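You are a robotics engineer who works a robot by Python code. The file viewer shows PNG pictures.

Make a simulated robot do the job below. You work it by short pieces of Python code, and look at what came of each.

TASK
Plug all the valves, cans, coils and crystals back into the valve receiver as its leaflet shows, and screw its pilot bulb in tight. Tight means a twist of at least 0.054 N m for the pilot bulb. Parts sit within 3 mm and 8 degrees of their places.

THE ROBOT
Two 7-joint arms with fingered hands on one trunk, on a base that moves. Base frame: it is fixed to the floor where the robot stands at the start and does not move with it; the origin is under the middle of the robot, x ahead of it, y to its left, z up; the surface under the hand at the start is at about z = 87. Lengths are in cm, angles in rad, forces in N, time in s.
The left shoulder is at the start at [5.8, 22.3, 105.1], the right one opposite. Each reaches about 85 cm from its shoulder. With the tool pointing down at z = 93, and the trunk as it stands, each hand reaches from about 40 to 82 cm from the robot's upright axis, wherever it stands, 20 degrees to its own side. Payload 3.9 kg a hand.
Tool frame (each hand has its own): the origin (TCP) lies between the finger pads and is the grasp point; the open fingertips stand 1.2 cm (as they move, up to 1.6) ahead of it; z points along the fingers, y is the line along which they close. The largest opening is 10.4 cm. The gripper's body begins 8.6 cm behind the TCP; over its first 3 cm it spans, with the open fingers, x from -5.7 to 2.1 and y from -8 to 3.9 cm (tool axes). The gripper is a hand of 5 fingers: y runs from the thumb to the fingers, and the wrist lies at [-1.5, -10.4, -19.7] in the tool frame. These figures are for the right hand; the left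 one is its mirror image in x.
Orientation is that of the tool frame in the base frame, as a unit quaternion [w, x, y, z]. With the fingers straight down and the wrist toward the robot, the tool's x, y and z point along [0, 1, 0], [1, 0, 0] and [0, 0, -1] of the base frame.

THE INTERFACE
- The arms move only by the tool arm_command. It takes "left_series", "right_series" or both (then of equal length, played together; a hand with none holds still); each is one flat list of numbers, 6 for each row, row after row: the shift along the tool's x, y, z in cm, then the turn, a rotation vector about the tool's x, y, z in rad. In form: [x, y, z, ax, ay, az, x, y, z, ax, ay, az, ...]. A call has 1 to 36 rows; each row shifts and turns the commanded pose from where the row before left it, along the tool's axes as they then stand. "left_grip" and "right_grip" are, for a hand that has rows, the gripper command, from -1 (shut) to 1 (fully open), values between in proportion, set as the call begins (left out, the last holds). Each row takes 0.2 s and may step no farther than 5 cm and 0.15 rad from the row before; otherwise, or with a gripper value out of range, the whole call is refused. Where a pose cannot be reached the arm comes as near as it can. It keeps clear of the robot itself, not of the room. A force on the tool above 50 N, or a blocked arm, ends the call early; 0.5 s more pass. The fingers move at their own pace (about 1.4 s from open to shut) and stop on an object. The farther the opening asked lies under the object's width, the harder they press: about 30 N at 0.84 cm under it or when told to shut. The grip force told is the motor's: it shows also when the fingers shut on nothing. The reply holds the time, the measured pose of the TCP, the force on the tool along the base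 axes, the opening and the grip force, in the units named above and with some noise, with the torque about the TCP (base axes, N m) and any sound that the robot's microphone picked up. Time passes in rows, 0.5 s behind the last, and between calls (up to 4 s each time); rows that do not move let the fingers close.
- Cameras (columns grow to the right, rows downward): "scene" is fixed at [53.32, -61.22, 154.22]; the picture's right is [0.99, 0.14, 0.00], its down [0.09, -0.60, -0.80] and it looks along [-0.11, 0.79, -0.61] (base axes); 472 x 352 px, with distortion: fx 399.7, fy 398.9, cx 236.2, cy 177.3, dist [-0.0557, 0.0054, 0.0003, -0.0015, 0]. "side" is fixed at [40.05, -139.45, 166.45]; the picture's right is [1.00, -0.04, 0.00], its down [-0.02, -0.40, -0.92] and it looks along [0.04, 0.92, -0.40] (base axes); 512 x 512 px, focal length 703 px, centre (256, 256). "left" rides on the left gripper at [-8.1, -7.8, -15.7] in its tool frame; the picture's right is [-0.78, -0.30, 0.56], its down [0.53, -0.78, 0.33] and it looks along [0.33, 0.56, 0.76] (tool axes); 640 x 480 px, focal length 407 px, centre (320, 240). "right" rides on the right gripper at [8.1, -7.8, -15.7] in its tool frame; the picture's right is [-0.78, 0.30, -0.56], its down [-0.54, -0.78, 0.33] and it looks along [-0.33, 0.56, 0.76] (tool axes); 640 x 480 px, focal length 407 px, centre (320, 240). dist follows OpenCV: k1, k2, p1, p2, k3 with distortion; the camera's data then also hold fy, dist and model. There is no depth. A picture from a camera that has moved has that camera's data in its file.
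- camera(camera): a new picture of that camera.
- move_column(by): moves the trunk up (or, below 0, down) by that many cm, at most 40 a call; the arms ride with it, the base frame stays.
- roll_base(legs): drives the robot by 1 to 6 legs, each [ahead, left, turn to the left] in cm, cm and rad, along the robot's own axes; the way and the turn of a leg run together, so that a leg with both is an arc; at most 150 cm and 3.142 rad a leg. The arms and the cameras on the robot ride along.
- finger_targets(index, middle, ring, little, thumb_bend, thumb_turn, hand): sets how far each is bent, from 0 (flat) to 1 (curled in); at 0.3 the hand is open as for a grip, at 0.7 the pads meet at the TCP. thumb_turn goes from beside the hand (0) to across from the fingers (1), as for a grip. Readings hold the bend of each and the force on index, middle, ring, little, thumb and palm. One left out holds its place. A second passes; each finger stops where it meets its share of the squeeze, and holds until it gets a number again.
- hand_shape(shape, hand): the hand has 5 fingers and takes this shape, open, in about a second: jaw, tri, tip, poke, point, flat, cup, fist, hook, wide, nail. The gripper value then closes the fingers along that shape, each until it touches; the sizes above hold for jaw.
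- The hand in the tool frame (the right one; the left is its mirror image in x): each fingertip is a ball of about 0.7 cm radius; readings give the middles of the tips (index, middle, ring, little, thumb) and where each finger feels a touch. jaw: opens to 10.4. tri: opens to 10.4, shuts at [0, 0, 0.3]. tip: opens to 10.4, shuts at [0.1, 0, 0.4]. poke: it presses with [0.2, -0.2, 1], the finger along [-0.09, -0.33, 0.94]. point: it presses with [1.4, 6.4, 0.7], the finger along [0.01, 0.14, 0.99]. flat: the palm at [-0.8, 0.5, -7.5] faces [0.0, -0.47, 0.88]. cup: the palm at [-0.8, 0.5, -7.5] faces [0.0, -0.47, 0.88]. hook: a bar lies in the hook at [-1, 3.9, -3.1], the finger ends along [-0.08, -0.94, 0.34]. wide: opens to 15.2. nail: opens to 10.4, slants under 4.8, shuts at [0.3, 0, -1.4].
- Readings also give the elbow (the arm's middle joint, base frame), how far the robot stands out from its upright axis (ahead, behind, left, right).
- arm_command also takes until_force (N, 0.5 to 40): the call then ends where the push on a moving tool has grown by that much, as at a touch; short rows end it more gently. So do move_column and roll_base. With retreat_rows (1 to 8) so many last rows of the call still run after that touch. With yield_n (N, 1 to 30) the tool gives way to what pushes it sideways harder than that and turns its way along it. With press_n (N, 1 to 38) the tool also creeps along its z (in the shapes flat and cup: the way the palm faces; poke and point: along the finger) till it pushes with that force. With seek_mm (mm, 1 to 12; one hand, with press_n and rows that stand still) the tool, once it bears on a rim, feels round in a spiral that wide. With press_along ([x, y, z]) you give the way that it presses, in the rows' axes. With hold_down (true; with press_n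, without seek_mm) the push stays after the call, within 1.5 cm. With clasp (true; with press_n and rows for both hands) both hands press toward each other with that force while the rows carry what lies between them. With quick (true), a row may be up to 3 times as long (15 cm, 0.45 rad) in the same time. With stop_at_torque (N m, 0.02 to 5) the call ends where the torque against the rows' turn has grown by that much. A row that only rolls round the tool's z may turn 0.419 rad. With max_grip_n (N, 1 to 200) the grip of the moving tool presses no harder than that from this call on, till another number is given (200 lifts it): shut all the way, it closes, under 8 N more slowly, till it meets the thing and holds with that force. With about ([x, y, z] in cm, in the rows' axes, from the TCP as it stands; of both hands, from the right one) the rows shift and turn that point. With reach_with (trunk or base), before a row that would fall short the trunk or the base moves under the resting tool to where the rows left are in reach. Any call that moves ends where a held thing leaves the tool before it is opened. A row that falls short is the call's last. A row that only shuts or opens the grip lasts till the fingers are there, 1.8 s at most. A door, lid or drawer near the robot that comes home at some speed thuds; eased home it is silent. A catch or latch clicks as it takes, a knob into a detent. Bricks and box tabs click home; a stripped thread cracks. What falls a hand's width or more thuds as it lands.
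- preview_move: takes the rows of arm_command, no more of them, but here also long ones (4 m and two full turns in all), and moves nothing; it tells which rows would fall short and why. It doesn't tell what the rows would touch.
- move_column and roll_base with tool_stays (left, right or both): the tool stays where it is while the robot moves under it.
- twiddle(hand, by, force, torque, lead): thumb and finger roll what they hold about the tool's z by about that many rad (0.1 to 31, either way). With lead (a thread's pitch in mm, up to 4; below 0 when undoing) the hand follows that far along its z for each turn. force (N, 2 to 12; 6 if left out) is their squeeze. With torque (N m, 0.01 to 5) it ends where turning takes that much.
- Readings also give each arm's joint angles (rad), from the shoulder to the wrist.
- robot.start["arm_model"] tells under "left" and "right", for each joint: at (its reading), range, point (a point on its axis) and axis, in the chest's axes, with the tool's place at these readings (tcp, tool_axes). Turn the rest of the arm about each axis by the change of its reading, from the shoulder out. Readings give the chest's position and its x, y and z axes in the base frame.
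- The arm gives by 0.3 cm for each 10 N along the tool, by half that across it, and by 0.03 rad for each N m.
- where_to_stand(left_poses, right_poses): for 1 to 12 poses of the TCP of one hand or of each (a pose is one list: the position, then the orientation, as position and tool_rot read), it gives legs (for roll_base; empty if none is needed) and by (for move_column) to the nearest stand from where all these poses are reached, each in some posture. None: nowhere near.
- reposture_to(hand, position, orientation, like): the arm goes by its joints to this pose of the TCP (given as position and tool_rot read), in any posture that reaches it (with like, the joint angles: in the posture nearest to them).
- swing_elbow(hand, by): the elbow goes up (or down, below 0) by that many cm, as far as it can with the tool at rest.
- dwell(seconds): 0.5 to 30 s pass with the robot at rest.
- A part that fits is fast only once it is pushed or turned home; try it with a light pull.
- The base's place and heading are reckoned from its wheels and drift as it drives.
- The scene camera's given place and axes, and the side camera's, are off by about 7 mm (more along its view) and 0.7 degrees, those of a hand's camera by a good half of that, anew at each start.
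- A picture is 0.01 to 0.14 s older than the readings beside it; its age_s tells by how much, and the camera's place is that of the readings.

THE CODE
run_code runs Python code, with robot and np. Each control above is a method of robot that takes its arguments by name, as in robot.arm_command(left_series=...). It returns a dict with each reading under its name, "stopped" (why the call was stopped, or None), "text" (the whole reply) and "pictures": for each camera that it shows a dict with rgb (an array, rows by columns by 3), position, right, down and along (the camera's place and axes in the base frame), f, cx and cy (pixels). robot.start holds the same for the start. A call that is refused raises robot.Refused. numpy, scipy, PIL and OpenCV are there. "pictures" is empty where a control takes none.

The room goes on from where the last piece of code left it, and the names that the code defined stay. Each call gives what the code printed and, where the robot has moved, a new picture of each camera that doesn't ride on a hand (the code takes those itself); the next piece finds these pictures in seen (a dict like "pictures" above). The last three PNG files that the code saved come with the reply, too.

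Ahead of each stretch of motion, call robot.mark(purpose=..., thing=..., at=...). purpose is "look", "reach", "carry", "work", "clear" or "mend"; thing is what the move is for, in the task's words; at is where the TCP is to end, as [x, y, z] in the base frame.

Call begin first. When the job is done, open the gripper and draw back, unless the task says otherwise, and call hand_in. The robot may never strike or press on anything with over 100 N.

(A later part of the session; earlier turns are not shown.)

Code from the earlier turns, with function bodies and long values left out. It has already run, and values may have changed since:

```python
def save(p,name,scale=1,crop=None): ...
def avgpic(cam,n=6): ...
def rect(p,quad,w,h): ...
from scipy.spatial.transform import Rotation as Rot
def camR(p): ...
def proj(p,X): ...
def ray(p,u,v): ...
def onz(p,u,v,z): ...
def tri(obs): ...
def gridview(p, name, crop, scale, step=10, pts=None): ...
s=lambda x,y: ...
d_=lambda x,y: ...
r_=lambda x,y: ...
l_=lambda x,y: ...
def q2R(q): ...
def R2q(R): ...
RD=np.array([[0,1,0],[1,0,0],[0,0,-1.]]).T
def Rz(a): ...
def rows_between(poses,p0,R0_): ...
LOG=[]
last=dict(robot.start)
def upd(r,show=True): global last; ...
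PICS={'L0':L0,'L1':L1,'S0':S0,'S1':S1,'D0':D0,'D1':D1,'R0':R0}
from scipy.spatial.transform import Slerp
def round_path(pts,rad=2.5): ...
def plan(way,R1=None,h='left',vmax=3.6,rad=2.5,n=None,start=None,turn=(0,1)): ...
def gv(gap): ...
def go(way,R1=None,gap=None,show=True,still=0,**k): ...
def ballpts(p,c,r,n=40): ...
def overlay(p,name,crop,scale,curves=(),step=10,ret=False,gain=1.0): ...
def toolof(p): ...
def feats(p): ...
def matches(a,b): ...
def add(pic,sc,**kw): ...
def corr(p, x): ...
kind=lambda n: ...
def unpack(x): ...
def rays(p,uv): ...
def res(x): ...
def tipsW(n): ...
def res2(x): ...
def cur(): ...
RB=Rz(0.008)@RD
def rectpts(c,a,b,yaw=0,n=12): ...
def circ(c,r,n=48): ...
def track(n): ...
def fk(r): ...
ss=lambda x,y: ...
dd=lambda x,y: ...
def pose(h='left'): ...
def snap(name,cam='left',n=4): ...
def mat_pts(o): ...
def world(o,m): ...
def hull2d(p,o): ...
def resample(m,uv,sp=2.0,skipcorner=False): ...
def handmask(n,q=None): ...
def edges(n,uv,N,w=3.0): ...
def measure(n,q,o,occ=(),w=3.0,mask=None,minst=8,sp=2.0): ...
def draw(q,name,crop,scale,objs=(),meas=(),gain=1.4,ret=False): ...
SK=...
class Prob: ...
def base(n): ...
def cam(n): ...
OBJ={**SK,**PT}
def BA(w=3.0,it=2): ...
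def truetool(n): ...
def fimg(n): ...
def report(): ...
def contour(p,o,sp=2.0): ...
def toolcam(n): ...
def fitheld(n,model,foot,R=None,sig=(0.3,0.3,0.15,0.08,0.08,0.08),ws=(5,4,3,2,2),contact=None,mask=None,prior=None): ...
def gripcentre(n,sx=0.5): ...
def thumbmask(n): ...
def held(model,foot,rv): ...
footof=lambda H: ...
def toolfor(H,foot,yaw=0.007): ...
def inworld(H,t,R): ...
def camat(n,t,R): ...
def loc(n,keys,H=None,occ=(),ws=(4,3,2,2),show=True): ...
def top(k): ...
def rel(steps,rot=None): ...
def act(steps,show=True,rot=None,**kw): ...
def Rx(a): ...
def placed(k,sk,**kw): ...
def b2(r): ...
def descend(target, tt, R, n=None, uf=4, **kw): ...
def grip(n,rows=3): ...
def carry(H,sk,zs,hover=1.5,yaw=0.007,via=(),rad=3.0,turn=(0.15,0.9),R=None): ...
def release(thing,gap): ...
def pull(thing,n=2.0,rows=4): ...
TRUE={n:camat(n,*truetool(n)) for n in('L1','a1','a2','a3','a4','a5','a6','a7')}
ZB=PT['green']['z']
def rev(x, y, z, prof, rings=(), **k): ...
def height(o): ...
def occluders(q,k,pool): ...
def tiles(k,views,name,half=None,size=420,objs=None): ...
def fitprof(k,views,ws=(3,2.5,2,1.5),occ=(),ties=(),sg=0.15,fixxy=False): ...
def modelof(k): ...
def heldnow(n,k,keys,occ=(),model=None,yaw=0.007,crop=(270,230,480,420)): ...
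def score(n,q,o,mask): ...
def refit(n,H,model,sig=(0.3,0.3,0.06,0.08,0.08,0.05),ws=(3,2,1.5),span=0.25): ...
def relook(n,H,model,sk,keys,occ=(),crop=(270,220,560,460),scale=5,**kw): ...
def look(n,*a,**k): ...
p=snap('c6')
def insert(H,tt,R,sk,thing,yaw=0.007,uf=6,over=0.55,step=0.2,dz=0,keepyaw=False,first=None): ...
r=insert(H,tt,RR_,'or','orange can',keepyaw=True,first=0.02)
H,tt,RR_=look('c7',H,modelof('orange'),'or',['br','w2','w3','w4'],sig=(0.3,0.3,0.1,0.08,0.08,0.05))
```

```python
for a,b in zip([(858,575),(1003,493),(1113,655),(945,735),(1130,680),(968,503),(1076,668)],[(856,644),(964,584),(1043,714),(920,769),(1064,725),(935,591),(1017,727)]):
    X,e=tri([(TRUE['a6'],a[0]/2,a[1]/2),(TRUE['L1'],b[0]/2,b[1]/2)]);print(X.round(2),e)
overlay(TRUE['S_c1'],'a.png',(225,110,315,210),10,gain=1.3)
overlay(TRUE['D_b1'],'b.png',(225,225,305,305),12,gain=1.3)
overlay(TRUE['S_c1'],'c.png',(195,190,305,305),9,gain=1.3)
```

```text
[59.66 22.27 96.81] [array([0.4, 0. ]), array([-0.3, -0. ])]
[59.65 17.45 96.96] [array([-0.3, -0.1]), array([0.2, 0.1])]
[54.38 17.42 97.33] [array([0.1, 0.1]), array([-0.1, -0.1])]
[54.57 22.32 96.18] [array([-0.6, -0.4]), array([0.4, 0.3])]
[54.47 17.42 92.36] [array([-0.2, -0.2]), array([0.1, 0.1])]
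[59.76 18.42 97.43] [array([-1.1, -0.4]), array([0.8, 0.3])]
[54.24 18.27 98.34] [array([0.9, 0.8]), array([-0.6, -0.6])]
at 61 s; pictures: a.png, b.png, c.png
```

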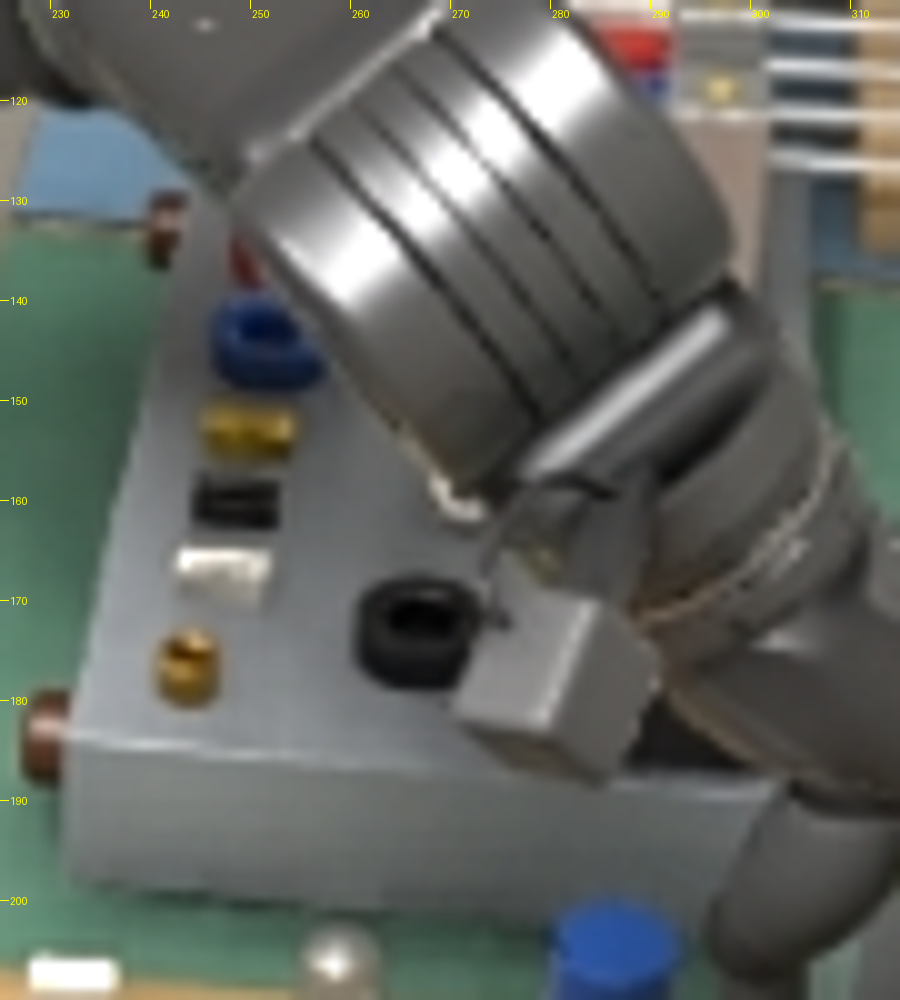

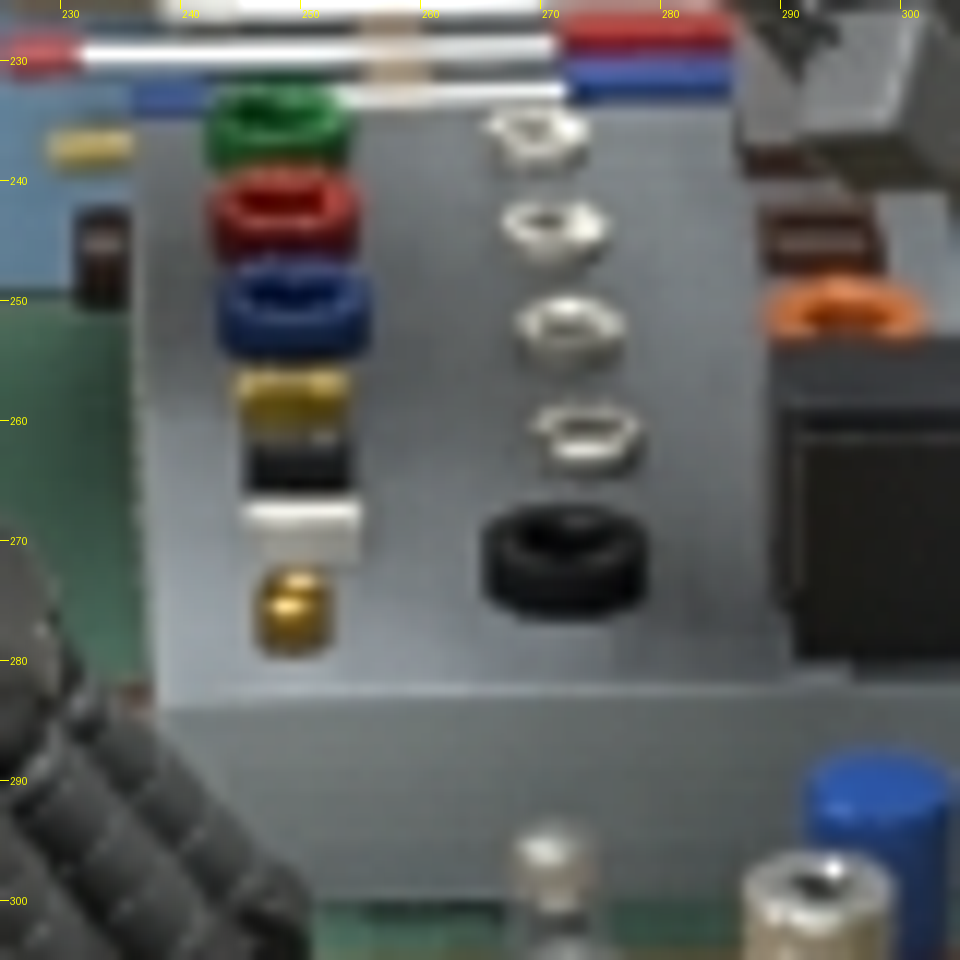

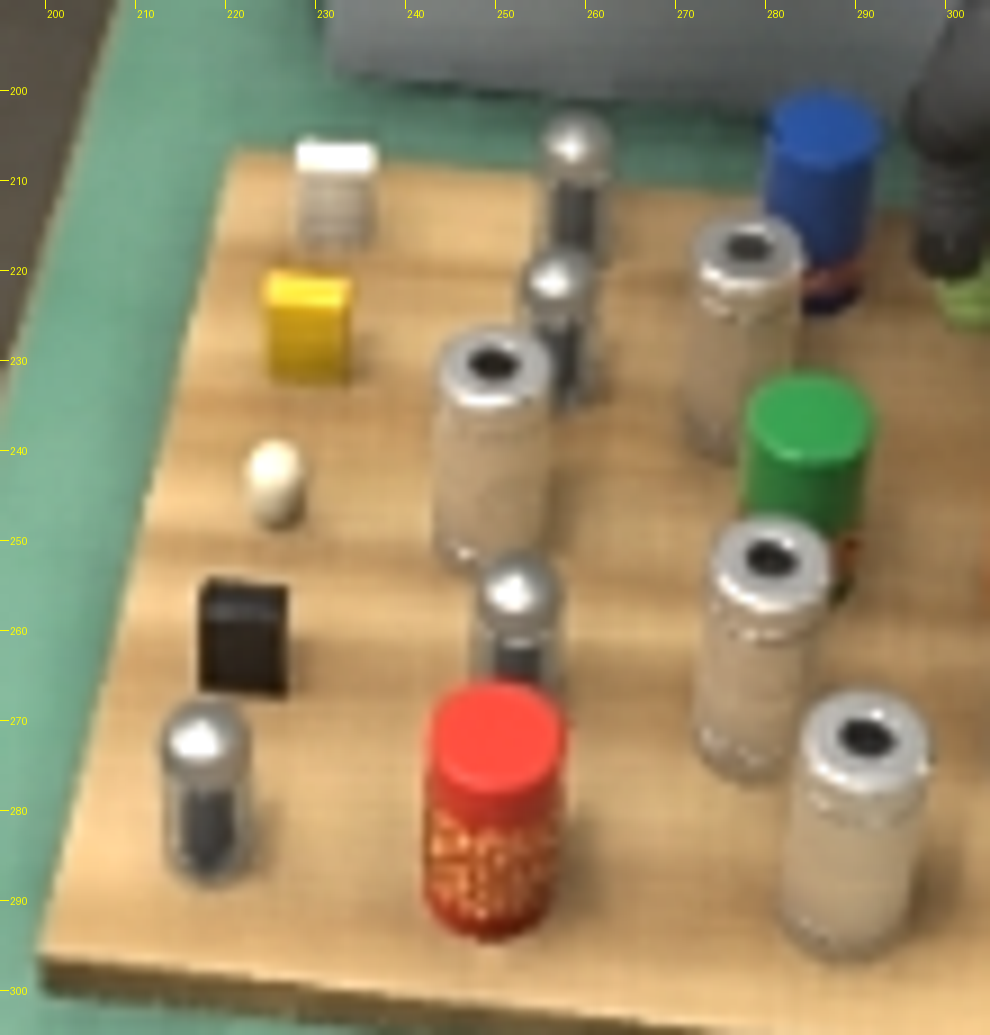

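```python
Sc=TRUE['S_c1'];Dc=TRUE['D_b1']
for k,(a,b),z in(('ksy',((250,426),(293,378)),92.4),('ksb',((235,494),(298,442)),92.4),('ksw',((224,561),(302,512)),92.4),('bs',((189,651),(294,590)),92.6),('cb',((270,328),(295,298)),92.55)):
    print(k,onz(Sc,225+a[0]/10,110+a[1]/10,z).round(2),onz(Dc,225+b[0]/12,225+b[1]/12,z).round(2))
print('cr',onz(TRUE['S0'],190+384/6,110+138/6,92.55).round(2),onz(Dc,225+285/12,225+198/12,92.55).round(2))
print('cg',onz(TRUE['S0'],190+394/6,110+84/6,92.55).round(2),onz(Dc,225+279/12,225+112/12,92.55).round(2))
ZC=SK['or']['z']
VP=[(0,0.97),(3.6,0.97),(4.2,0.75),(4.6,0.2)]
for k,x,y in(('v1',42.85,-11.75),('v2',49.2,-6.5),('v3',49.15,3.95),('v4',49.1,9.15)): OBJ[k]=rev(x,y,ZB,VP)
for k,y in(('kblk',-6.55),('kyel',3.95),('kwh',9.15)): OBJ[k]=dict(k='box',x=42.75,y=y,z=ZB,a=2.1,b=1.0,h=2.8,yaw=0.007)
OBJ['bulb']=rev(42.78,-1.3,ZB,[(0,0.5),(0.8,0.68),(1.5,0.65),(2.0,0.25)])
OBJ['trafo']=dict(k='box',x=57.05,y=19.85,z=ZC,a=5.4,b=5.0,h=5.9,yaw=0.007)
draw(Sc,'a.png',(195,190,305,305),9,[OBJ[k] for k in('v1','v2','v3','v4','kblk','kyel','kwh','bulb')])
# capsule model of the left hand
def handcaps(ty,shape='tri'):
    # ty: half distance between fingertip middles
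    u=(ty-1.8)/(5.83-1.8);g=u*(1.35-0.35*u);C=[]
    def chain(P,r):
        for a,b,ra,rb in zip(P[:-1],P[1:],r[:-1],r[1:]):
            for t in np.linspace(0,1,6): C.append(np.r_[np.array(a)*(1-t)+np.array(b)*t,ra*(1-t)+rb*t])
    xi=-0.82 if shape=='tri' else -0.3
    chain([(xi,ty,0.36),(xi,2.75+2.6*g,-0.75-0.45*u),(-0.8,3.9+1.05*g,-3.1-0.4*u),(-0.7,3.6,-7.6)],[0.7,0.75,0.9,1.15])
    if shape=='tri': chain([(0.86,ty,0.36),(0.9,3.0+2.9*g,-0.9-0.4*u),(1.0,4.6+1.9*g,-3.5-0.2*u),(1.1,4.0,-8.0)],[0.7,0.75,0.9,1.15])
    else: chain([(0.9,-0.7,-5.3),(0.9,0.1,-3.7),(1.0,3.2,-3.7),(1.1,4.0,-8.0)],[0.7,0.75,0.9,1.15])
    chain([(2.5,-0.65,-5.6),(2.55,0.1,-3.95),(2.6,3.0,-4.0),(2.9,3.7,-8.0)],[0.7,0.75,0.85,1.1])
    chain([(3.6,-0.85,-6.2),(3.8,0,-4.7),(4.1,2.6,-4.9),(4.6,3.2,-8.3)],[0.7,0.75,0.85,1.1])
    chain([(0,-ty-0.05,0.3),(0,-2.7-2.45*u,-1.55),(0.1,-3.6-0.4*g,-5.2),(0,-2.1,-9)],[0.78,0.82,1.1,1.6])
    for x in(-0.5,1.5,3.8): chain([(x,3.4,-8),(x*0.7+0.5,-4,-13.5)],[1.3,2.2])
    return np.array(C)
def sdf(o,P):
    Q=P-[o['x'],o['y'],o['z']]
    if o['k']=='box':
        Q=Q@Rz(o.get('yaw',0));d=np.abs(Q-[0,0,o['h']/2])-[o['a']/2,o.get('b',o['a'])/2,o['h']/2]
        return np.linalg.norm(np.maximum(d,0),axis=1)+np.minimum(d.max(1),0)
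    pr=np.array(o.get('prof',[(0,1),(1,1)]),float)*[o['h'],o['a']/2];pr=pr[np.argsort(pr[:,0],kind='stable')]
    poly=np.r_[[[0,0]],[[0,pr[0,1]]],pr,[[pr[-1,0],0]]];q=np.c_[Q[:,2],np.hypot(Q[:,0],Q[:,1])];D=np.full(len(q),1e9)
    for a,b in zip(poly[:-1],poly[1:]):
        e=b-a;t=np.clip((q-a)@e/max(e@e,1e-9),0,1);D=np.minimum(D,np.linalg.norm(q-a-t[:,None]*e,axis=1))
    ins=(q[:,0]>0)&(q[:,0]<pr[-1,0])&(q[:,1]<np.interp(q[:,0],pr[:,0],pr[:,1]));return np.where(ins,-D,D)
OBJ['chassis']=dict(k='box',x=50.9,y=32.9,z=86.3,a=18.9,b=32.2,h=ZC-86.3,yaw=0.007)
OBJ['board']=dict(k='box',x=52.45,y=-1.3,z=86.3,a=25.9,b=27.2,h=ZB-86.3,yaw=0.007)
def heldballs(H,spig=1.0):
    if H['k']=='box': pr=np.array([(0,1),(H['h'],1)])*[1,np.hypot(H['a'],H['b'])/2]
    else: pr=np.array(H.get('prof',[(0,1),(1,1)]),float)*[H['h'],H['a']/2]
    zs=np.linspace(0,pr[:,0].max()*0.8,8);t=np.linspace(0,2*np.pi,16,endpoint=False)
    P=np.concatenate([np.c_[r*np.cos(t),r*np.sin(t),z+0*t] for z,r in list(zip(zs,np.interp(zs,pr[:,0],pr[:,1])))+[(-spig,pr[0,1]*0.65)]])
    return np.c_[P@H['R'].T+footof(H),np.zeros(len(P))]
def clear(t,R,gap,shape='tri',skip=(),H=None,top_=3,spig=1.0):
    C=handcaps(gap/2+0.7,shape)
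    if H is not None: C=np.r_[C,heldballs(H,spig)]
    P=t+C[:,:3]@R.T;out=sorted((round(float((sdf(o,P)-C[:,3]).min()),2),k) for k,o in OBJ.items() if k not in skip)
    return out[:top_]
def pathclear(rows,gap,shape='tri',skip=(),H=None,start=None,spig=1.0,frm=0,to=None):
    p,R=start or pose();best={};rows=np.array(rows).reshape(-1,6)
    for i,row in enumerate(rows):
        for f in(0.25,0.5,0.75,1):
            if i<frm or (to is not None and i>=len(rows)+to): continue
            for d,k in clear(p+R@row[:3]*f,R@Rot.from_rotvec(row[3:]*f).as_matrix(),gap,shape,skip,H,5,spig):
                if k not in best or d<best[k][0]: best[k]=(d,i)
        p=p+R@row[:3];R=R@Rot.from_rotvec(row[3:]).as_matrix()
    return sorted((v[0],k,v[1]) for k,v in best.items())[:4]
placed('orange','or')
print('rect pick',clear(np.array([61.9,9.2,93.85]),RB,5.3,top_=4))
print('rect place',clear(top('br')+[0,0,6.35],RB,5.3,skip=['rect']))
print('blkv pick',clear(np.array([62.0,-6.41,93.3]),RB,3.5,top_=4))
print('blkv place',clear(top('blk')+[0,0,5.85],RB,3.5,top_=4))
```

```text
ksy [44.62 30.14 92.4 ] [44.59 30.74 92.4 ]
ksb [44.58 26.78 92.4 ] [44.6  27.29 92.4 ]
ksw [44.64 23.65 92.4 ] [44.57 23.64 92.4 ]
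bs [44.24 19.32 92.6 ] [44.28 19.31 92.6 ]
cb [44.66 35.03 92.55] [44.76 34.88 92.55]
cr [44.68 40.54 92.55] [44.7  40.78 92.55]
cg [44.65 45.97 92.55] [44.71 46.12 92.55]
rect pick [(0.47, 'rect'), (0.92, 'blue'), (4.23, 'trafo'), (5.18, 'sh4')]
rect place [(3.1, 'orange'), (3.39, 'trafo'), (5.48, 'br')]
blkv pick [(0.41, 'blkv'), (2.14, 'sh2'), (3.22, 'sh1'), (4.17, 'green')]
blkv place [(1.15, 'trafo'), (4.82, 'blk'), (5.88, 'chassis'), (6.34, 'br')]
at 61 s; pictures: a.png
```

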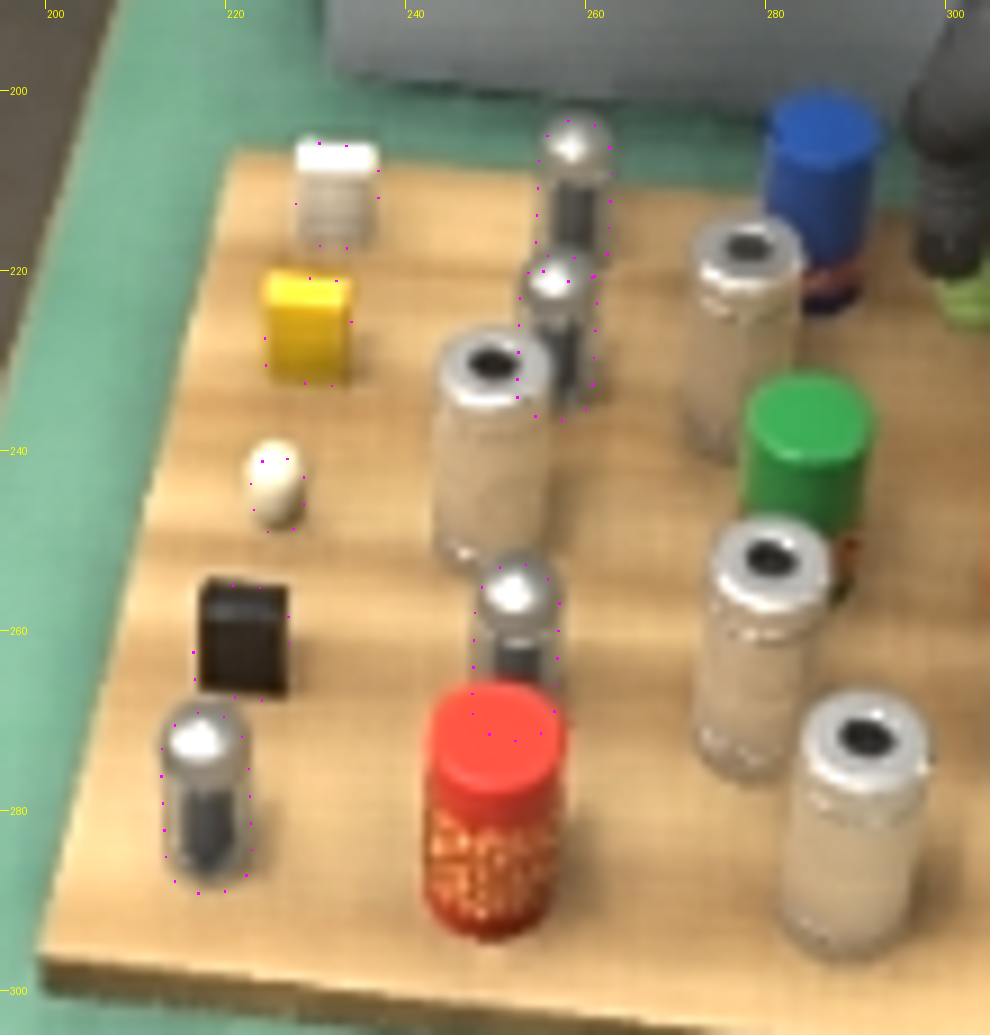

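```python
def plan(way,R1=None,h='left',vmax=3.6,rad=2.5,n=None,start=None,turn=(0,1),kin=3.0,kout=5.0):
    p0,R0_=start if start is not None else pose(h)
    if R1 is None: R1=RD
    P=round_path([p0]+list(way),rad);s=np.r_[0,np.cumsum(np.linalg.norm(np.diff(P,axis=0),axis=1))];L=s[-1]
    ang=Rot.from_matrix(R0_.T@R1).magnitude()
    if n is None: n=int(max(2,np.ceil(L/vmax+(kin+kout)/2*min(1,L/(2*vmax)))))
    sl=Slerp([0,1],Rot.from_matrix([R0_,R1]))
    while True:
        t=np.arange(n)+0.5;w=np.minimum(1,np.minimum(t/kin,((n-t)/kout)**1.3));u=np.cumsum(w)/w.sum()
        v=np.clip((u-turn[0])/(turn[1]-turn[0]),0,1)
        if np.diff(np.r_[0,v]).max()*ang<0.14 and np.diff(np.r_[0,u]).max()*L<4.8: break
        n+=1
    poses=[(np.array([np.interp(x*L,s,P[:,j]) for j in range(3)]),sl(float(y)).as_matrix()) for x,y in zip(u,v)]
    return rows_between(poses,p0,R0_)
SHAPE='tri'
def go(way,R1=None,gap=None,show=True,still=0,skip=(),H=None,cgap=None,minclear=0.3,spig=1.0,frm=0,dry=False,**k):
    kw={x:k.pop(x) for x in list(k) if x in('until_force','max_grip_n')}
    rows=plan(way,R1,**k)
    g=cgap or max(gap or 0,last['left_finger_gap']);pc=pathclear(rows,g,SHAPE,skip,H,k.get('start'),spig,frm);print('rows',len(rows)//6,'clear',pc)
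    if dry: return rows
    assert pc[0][0]>=minclear,'too close'
    pv=robot.preview_move(left_series=rows)['text']
    assert pv.startswith('every row'),pv
    rows+=[0.]*6*still
    if gap is not None: kw['left_grip']=gv(gap)
    return upd(robot.arm_command(left_series=rows,**kw),show)
def holds(r,p0z): return r['left_mean force'][2]<-0.9 and r['left_position'][2]-p0z<0.25
z0=pose()[0][2];r=pull('orange can');assert holds(r,z0)
release('orange can',5.4)
robot.mark(purpose='reach',thing='big valve',at=[61.88,9.21,93.85])
p0,_=pose()
r=go([p0+[0,0,3.5],(61.85,9.21,102),(61.88,9.21,97.6)],RB,rad=[2.5,3],turn=(0.1,0.9),skip=['orange'])
snap('d1');tt,RR_=loc('d1',['rect','blue','green','sh4'],occ=['sh4','green','blue'])
draw(camat('d1',tt,RR_),'a.png',(250,150,640,480),3,[OBJ[k] for k in ('rect','green','blue','sh4')])
```

```text
pull: t 62.5 dz 0.03 F [0.2, 0.5, -6.3] meanF [-0.3, 0.18, -2.41] heard None None
t 64.7 pos [56.88, 32.59, 99.07] rot [ 0.044 -0.018  0.008] F [0.7, 0.5, -0.5] meanF [-0.13, 0.1, -1.11] M [-0.01, -0.03, -0.01] gap 5.39 grip 0.0 ff [0.0, 0.0, 0.0, 0.0, 0.0, 0.0] | heard: None | stop: None
rows 13 clear [(1.7, 'rect', 12), (3.68, 'trafo', 6), (3.98, 'blue', 12), (4.26, 'ifA', 0)]
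t 67.9 pos [62.16, 9.18, 97.82] rot [0.003 0.003 0.006] F [-0.1, -0.3, 0.3] meanF None M [-0.01, 0.0, 0.0] gap 5.41 grip 0.1 ff [0.0, 0.0, 0.1, 0.0, 0.0, 0.0] | heard: None | stop: None
loc d1 true-read [-0.09 -0.06 -0.08] [0.     0.0006 0.001 ] 323
at 68 s; pictures: scene, side, a.png
```

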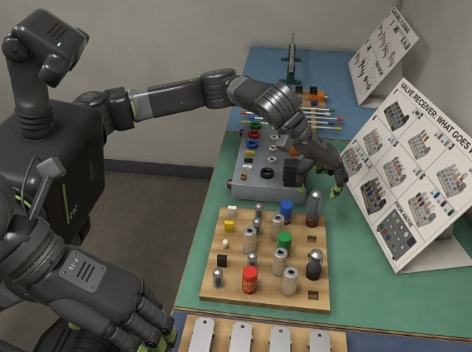

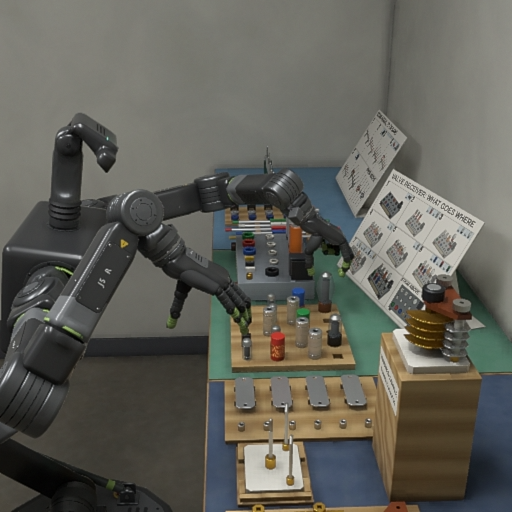

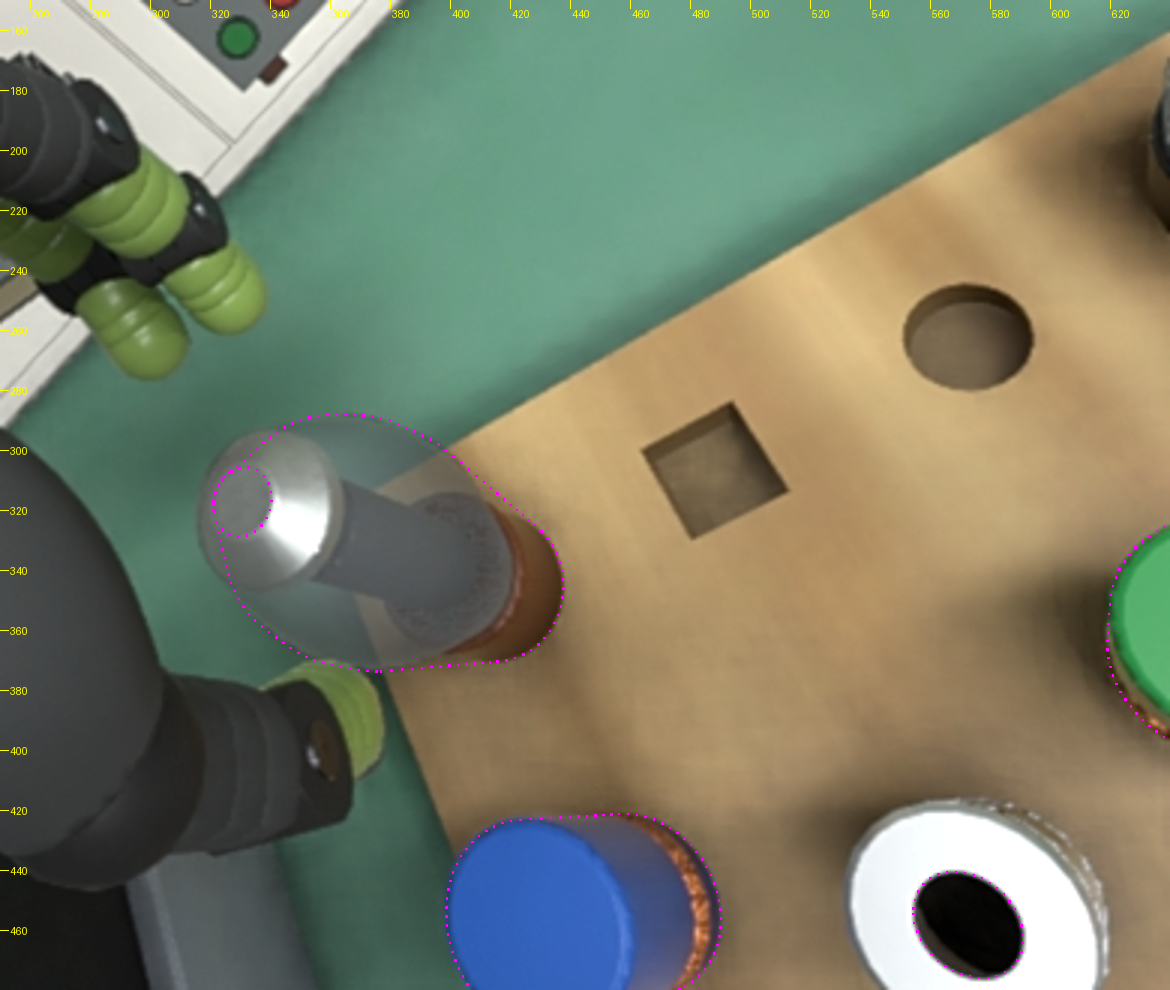

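```python
OBJ['rect']['prof'][5]=(9.4,1.25)
TRUE['d1']=camat('d1',tt,RR_)
fitprof('rect',['L1','a1','a6','d1'],ties=[(0,1,1),(6,7,0),(6,7,1)],ws=(2,2,1.5))
tt,RR_=loc('d1',['rect','blue','green','sh4'],occ=['sh4','green','blue'])
def descend(target,tt,R,skip,n=None,uf=4,**kw):
    p0,_=pose();d=np.array(target)-tt;lat=np.r_[d[:2],0]
    return go([p0+lat+[0,0,d[2]*0.3],p0+d],R,rad=0.5,n=n or max(3,int(np.ceil(-d[2]/0.8))+1),until_force=uf,skip=skip,kin=1,kout=2,**kw)
o=OBJ['rect'];tg=np.array([o['x']-0.04,o['y'],93.85])
robot.mark(purpose='reach',thing='big valve',at=list(tg))
r=descend(tg,tt,RB,['rect'])
snap('d2');tt,RR_=loc('d2',['rect','blue','sh4'],occ=['sh4','blue']);print('error',(tt-tg).round(2),last['left_fingertips'])
draw(camat('d2',tt,RR_),'a.png',(250,200,550,480),4,[OBJ[k] for k in ('rect','blue','sh4')])
```

```text
rect [61.91  9.21] [[-0.0, 1.59], [2.2, 1.59], [5.63, 2.19], [6.73, 2.14], [7.53, 1.91], [9.27, 1.35], [9.98, 0.54], [9.98, 0.54]]
loc d1 true-read [-0.09 -0.06 -0.06] [0.0002 0.0006 0.0012] 340
rows 6 clear [(0.96, 'blue', 5), (4.21, 'trafo', 5), (5.25, 'sh4', 5), (5.36, 'board', 5)]
t 70.8 pos [61.79, 9.31, 93.82] rot [0.003 0.003 0.006] F [0.0, -0.6, -0.1] meanF None M [0.03, -0.01, -0.02] gap 5.41 grip 0.0 ff [0.1, 0.1, 0.0, 0.0, 0.0, 0.0] | heard: None | stop: None
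loc d2 true-read [-0.07 -0.09  0.01] [-0.0012 -0.0002  0.0025] 302
error [-0.16  0.01 -0.02] [[-0.88, 3.46, 0.46], [0.84, 3.39, 0.41], [2.5, -0.68, -5.47], [3.59, -0.74, -6.22], [0.02, -3.59, 0.39]]
at 71 s; pictures: scene, side, a.png
```

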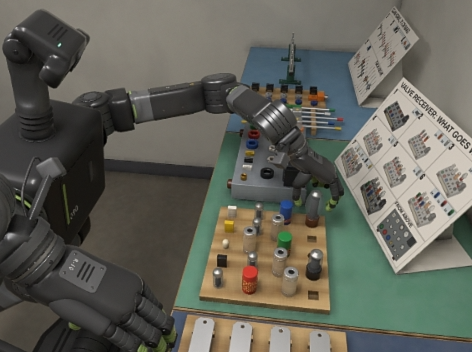

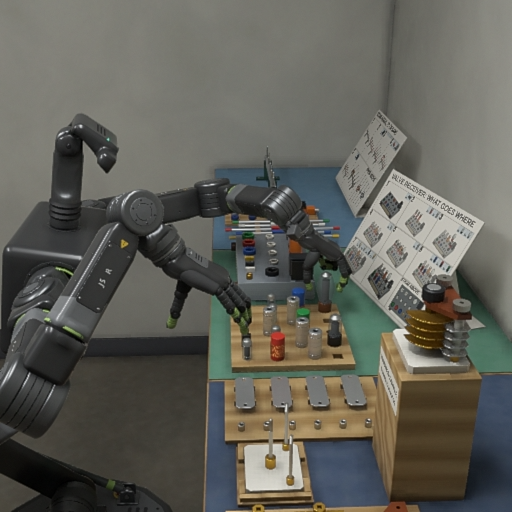

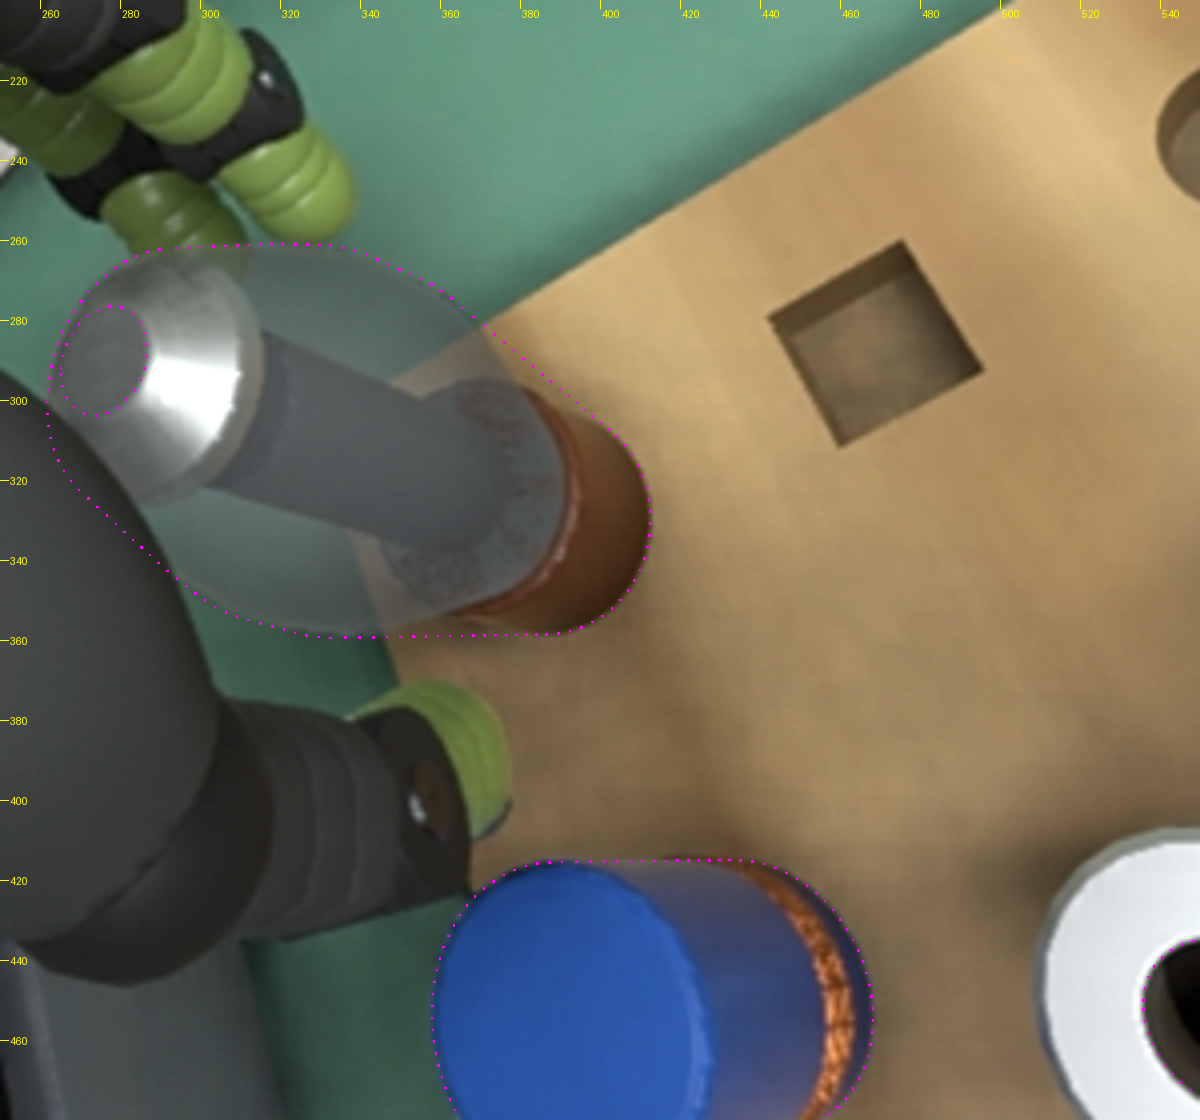

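```python
def grip(n,rows=3,shift=(0,0,0)):
    r=act([shift]+[(0,0,0)]*(rows-1),left_grip=-1,max_grip_n=n);print('tips',r['left_fingertips'],r.get('left_touch'));return r
r=grip(12,5,(0.15,0,0))
H=heldnow('d3','rect',['blue','sh4'],occ=['sh4','blue'],crop=(240,230,450,400))
```

```text
t 72.2 pos [61.84, 9.3, 93.86] rot [0.003 0.003 0.006] F [-0.2, -0.5, 1.0] meanF [0.2, -0.22, 0.16] M [-0.05, -0.02, -0.03] gap 3.77 grip 8.5 ff [3.8, 3.9, 0.1, 0.1, 7.0, 0.0] | heard: None | stop: None
tips [[-0.77, 2.5, 0.41], [0.91, 2.45, 0.44], [2.53, -0.73, -5.85], [3.65, -0.79, -6.46], [-0.02, -2.71, 0.3]] [[-0.73, 2.04, 0.45], [0.68, 1.89, 0.46], None, None, [-0.13, -2.17, 0.3]]
loc d3 true-read [ 0.04 -0.03 -0.01] [-0.      0.0003  0.0006] 153
foot expected [-0.08  0.05  6.37] fit [-0.05  0.02  6.37] [-0.007  0.017  0.002]
at 72 s; pictures: scene, side, b.png
```

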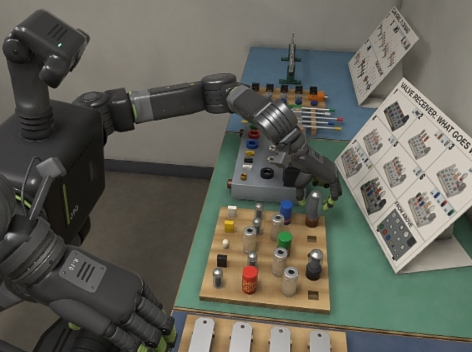

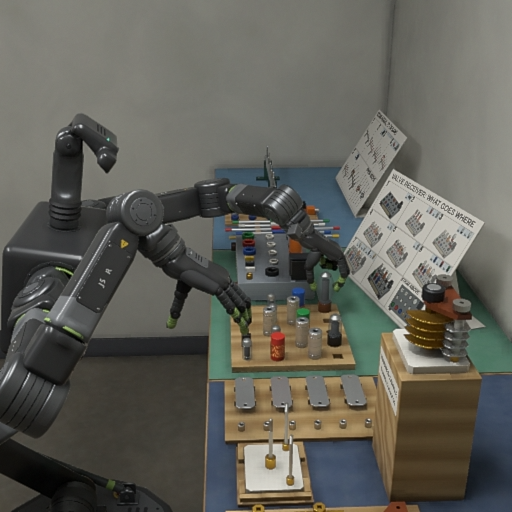

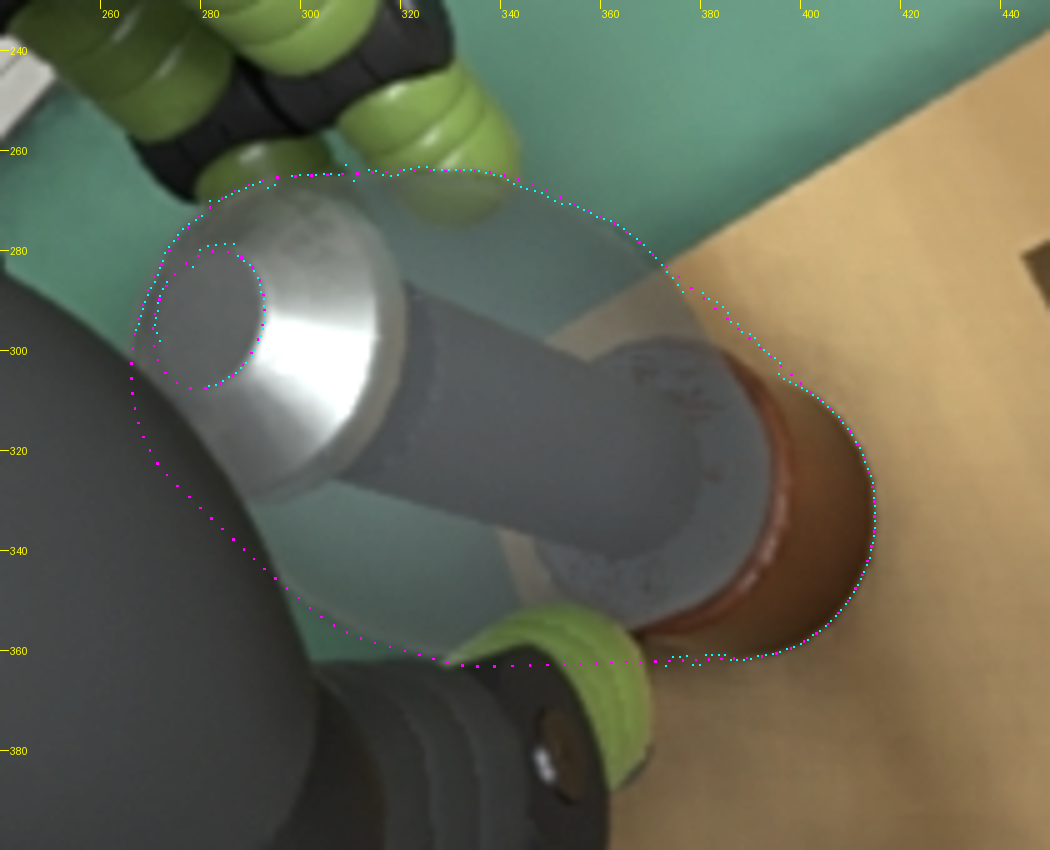

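```python
def carry(H,k,sk,zs,hover=1.5,yaw=0.007,via=(),rad=3.0,turn=(0.15,0.9),spig=1.0,thing=None,skip=(),R=None,**kw):
    p0,_=pose();t,R_=toolfor(H,top(sk)+[0,0,hover],yaw)
    if not kw.get('dry'): robot.mark(purpose='carry',thing=thing,at=list(t-[0,0,hover]))
    way=[np.r_[p0[:2],zs]]+list(via)+[np.r_[t[:2],max(zs if not len(via) else via[-1][2],t[2]+2)],t]
    return go(way,R_,rad=rad,turn=turn,H=H,skip=[k,'board']+list(skip),spig=spig,**kw)
r=carry(H,'rect','br',106.0,hover=1.65,rad=[4,2.5],spig=1.1,thing='big valve')
H,tt,RR_=look('d4',H,modelof('rect'),'br',['br','blk','w3','w4'],crop=(240,220,560,460),scale=4)
```

```text
rows 14 clear [(0.55, 'br', 13), (1.1, 'trafo', 7), (1.63, 'blue', 0), (1.82, 'chassis', 13)]
t 75.4 pos [57.1, 27.08, 100.88] rot [-0.018  0.007  0.008] F [0.1, 1.3, -0.3] meanF None M [0.0, 0.0, 0.01] gap 3.79 grip 8.4 ff [3.3, 3.5, 0.0, 0.0, 6.3, 0.0] | heard: None | stop: None
held [-0.02 -0.01  6.35] moved [ 0.03 -0.03 -0.03] [0.001 0.008 0.003] score 3.86
loc d4 true-read [-0.07  0.1   0.  ] [ 0.0008  0.0004 -0.0023] 286
foot - socket [-0.01  0.08  1.74] tilt [ 0.005 -0.002  0.001]
at 75 s; pictures: scene, side, a.png
```

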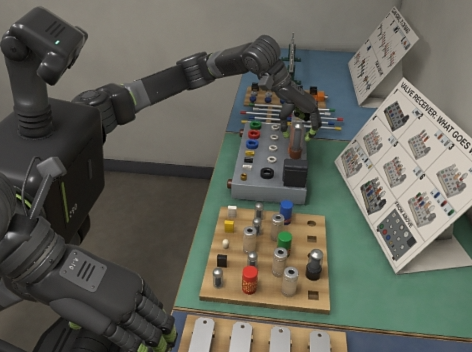

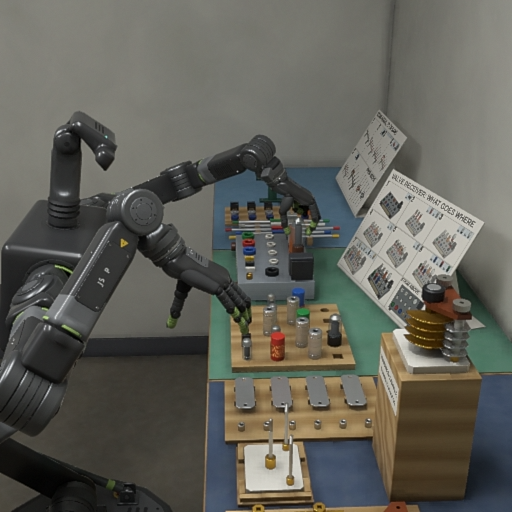

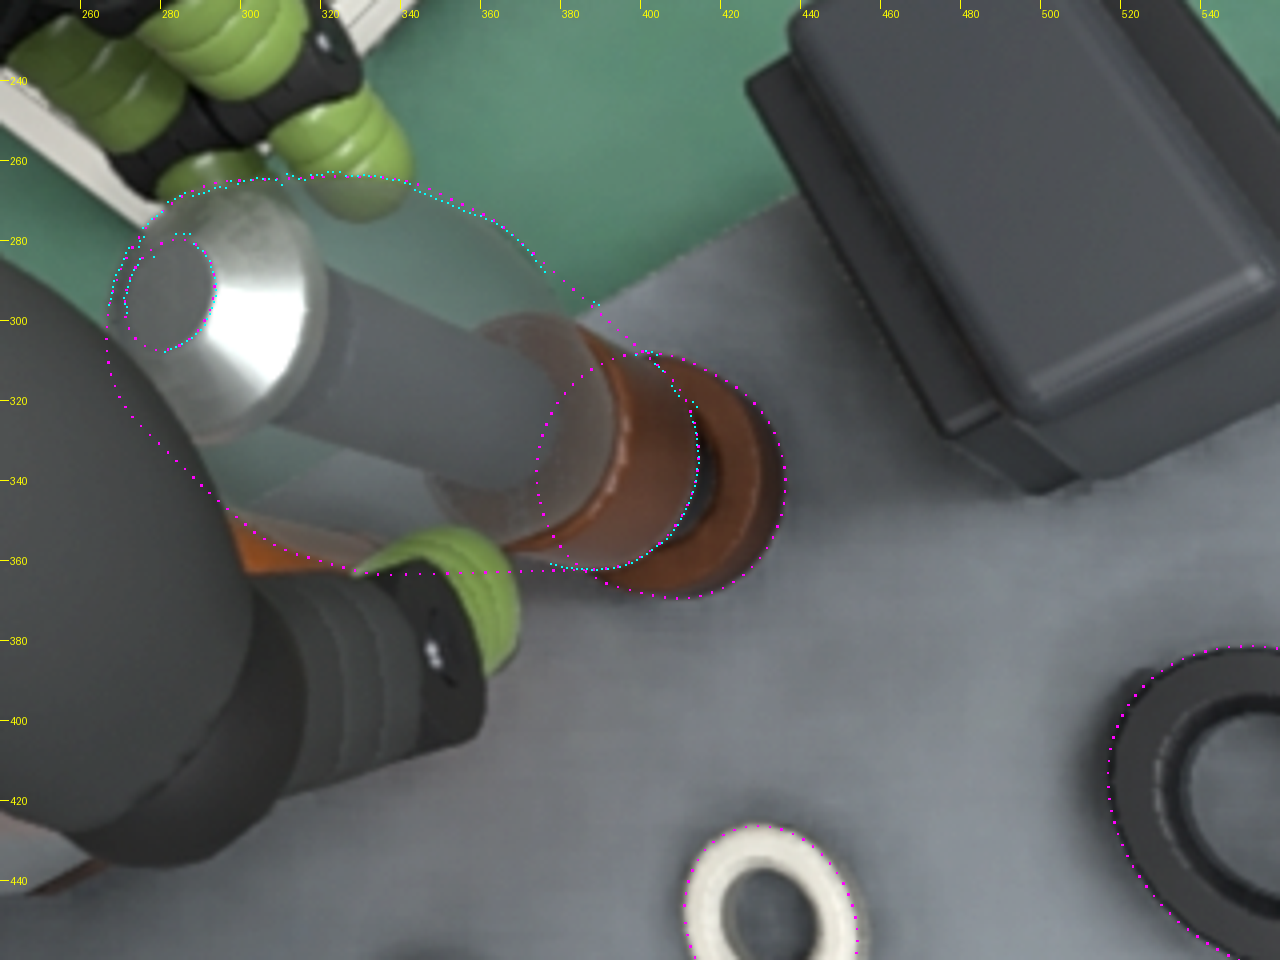

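```python
r=insert(H,tt,RR_,'br','big valve',keepyaw=True,first=0.15)
H,tt,RR_=look('d5',H,modelof('rect'),'br',['blk','w3','w4'],crop=(240,220,560,460),scale=4,sig=(0.3,0.3,0.15,0.08,0.08,0.05))
```

```text
delta [ 0.02 -0.05 -1.75] [-0.005  0.002  0.   ] seat z (reading) 99.13
t 77.9 pos [56.97, 26.99, 99.6] rot [-0.025  0.     0.006] F [2.0, -0.1, 0.7] meanF None M [-0.04, -0.02, -0.01] gap 3.63 grip 11.8 ff [5.3, 4.2, 0.0, 0.0, 9.0, 0.1] | heard: None | stop: stopped in row 10 (left hand): the force on the tool changed by as much as was asked; the commanded pose now lies on the row's line, as far along as the tool got
held [ 0.04 -0.    6.28] moved [ 0.06  0.01 -0.06] [-0.004  0.024  0.001] score 3.72
loc d5 true-read [-0.02  0.04 -0.02] [ 0.0003 -0.0001  0.0005] 225
foot - socket [-0.03 -0.05  0.51] tilt [ 0.021 -0.013  0.   ]
at 78 s; pictures: scene, side, a.png
```

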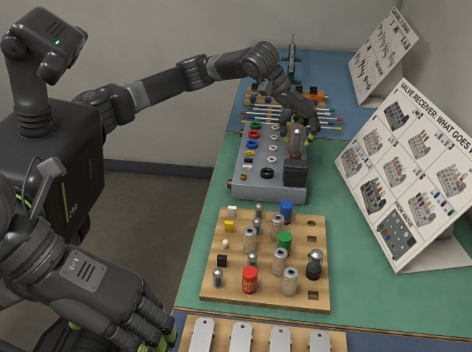

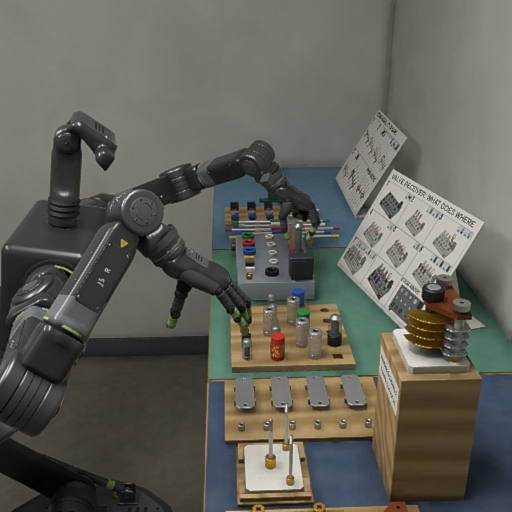

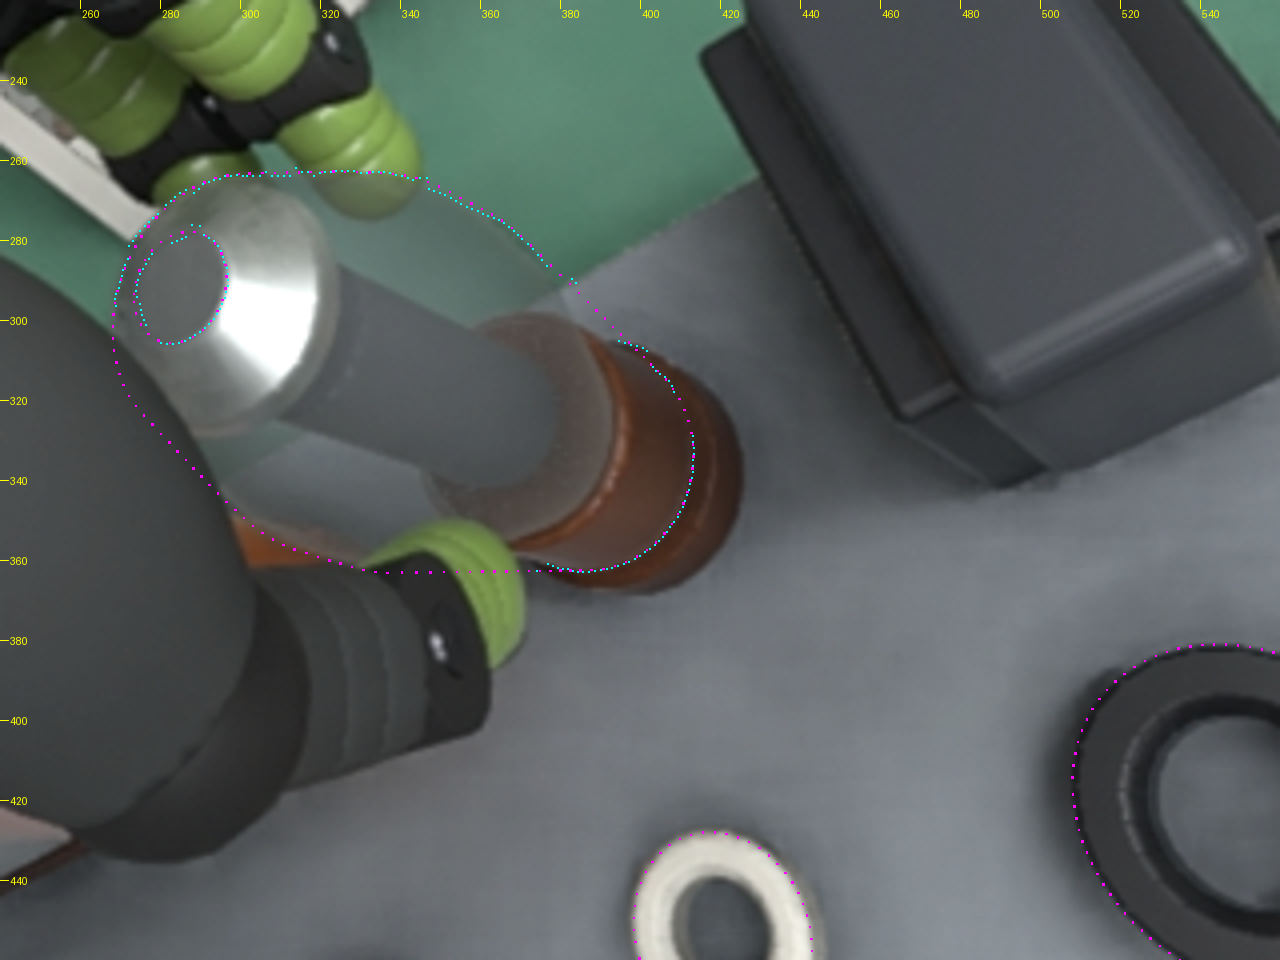

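```python
robot.mark(purpose='work',thing='big valve',at=[57.0,27.0,99.1])
r=act([(0,0,0),(0.03,0,-0.15)]+[(0,0,-0.17)]*6,until_force=14,left_grip=-1,max_grip_n=18)
H,tt,RR_=look('d6',H,modelof('rect'),'br',['blk','w3','w4'],crop=(240,220,560,460),scale=4,sig=(0.3,0.3,0.15,0.08,0.08,0.05))
```

```text
t 80.0 pos [57.01, 27.16, 98.98] rot [-0.025  0.     0.008] F [0.6, -0.2, 9.9] meanF None M [0.01, -0.05, -0.01] gap 3.38 grip 17.8 ff [9.5, 9.4, 0.0, 0.1, 17.4, 0.0] | heard: snap | stop: None
held [-0.02 -0.04  6.25] moved [-0.06 -0.04 -0.03] [ 0.    -0.009  0.003] score 3.39
loc d6 true-read [-0.03 -0.1   0.03] [ 0.0001  0.0001 -0.0001] 226
foot - socket [-0.04 -0.09 -0.03] tilt [ 0.012 -0.013 -0.   ]
at 80 s; pictures: scene, side, a.png
```

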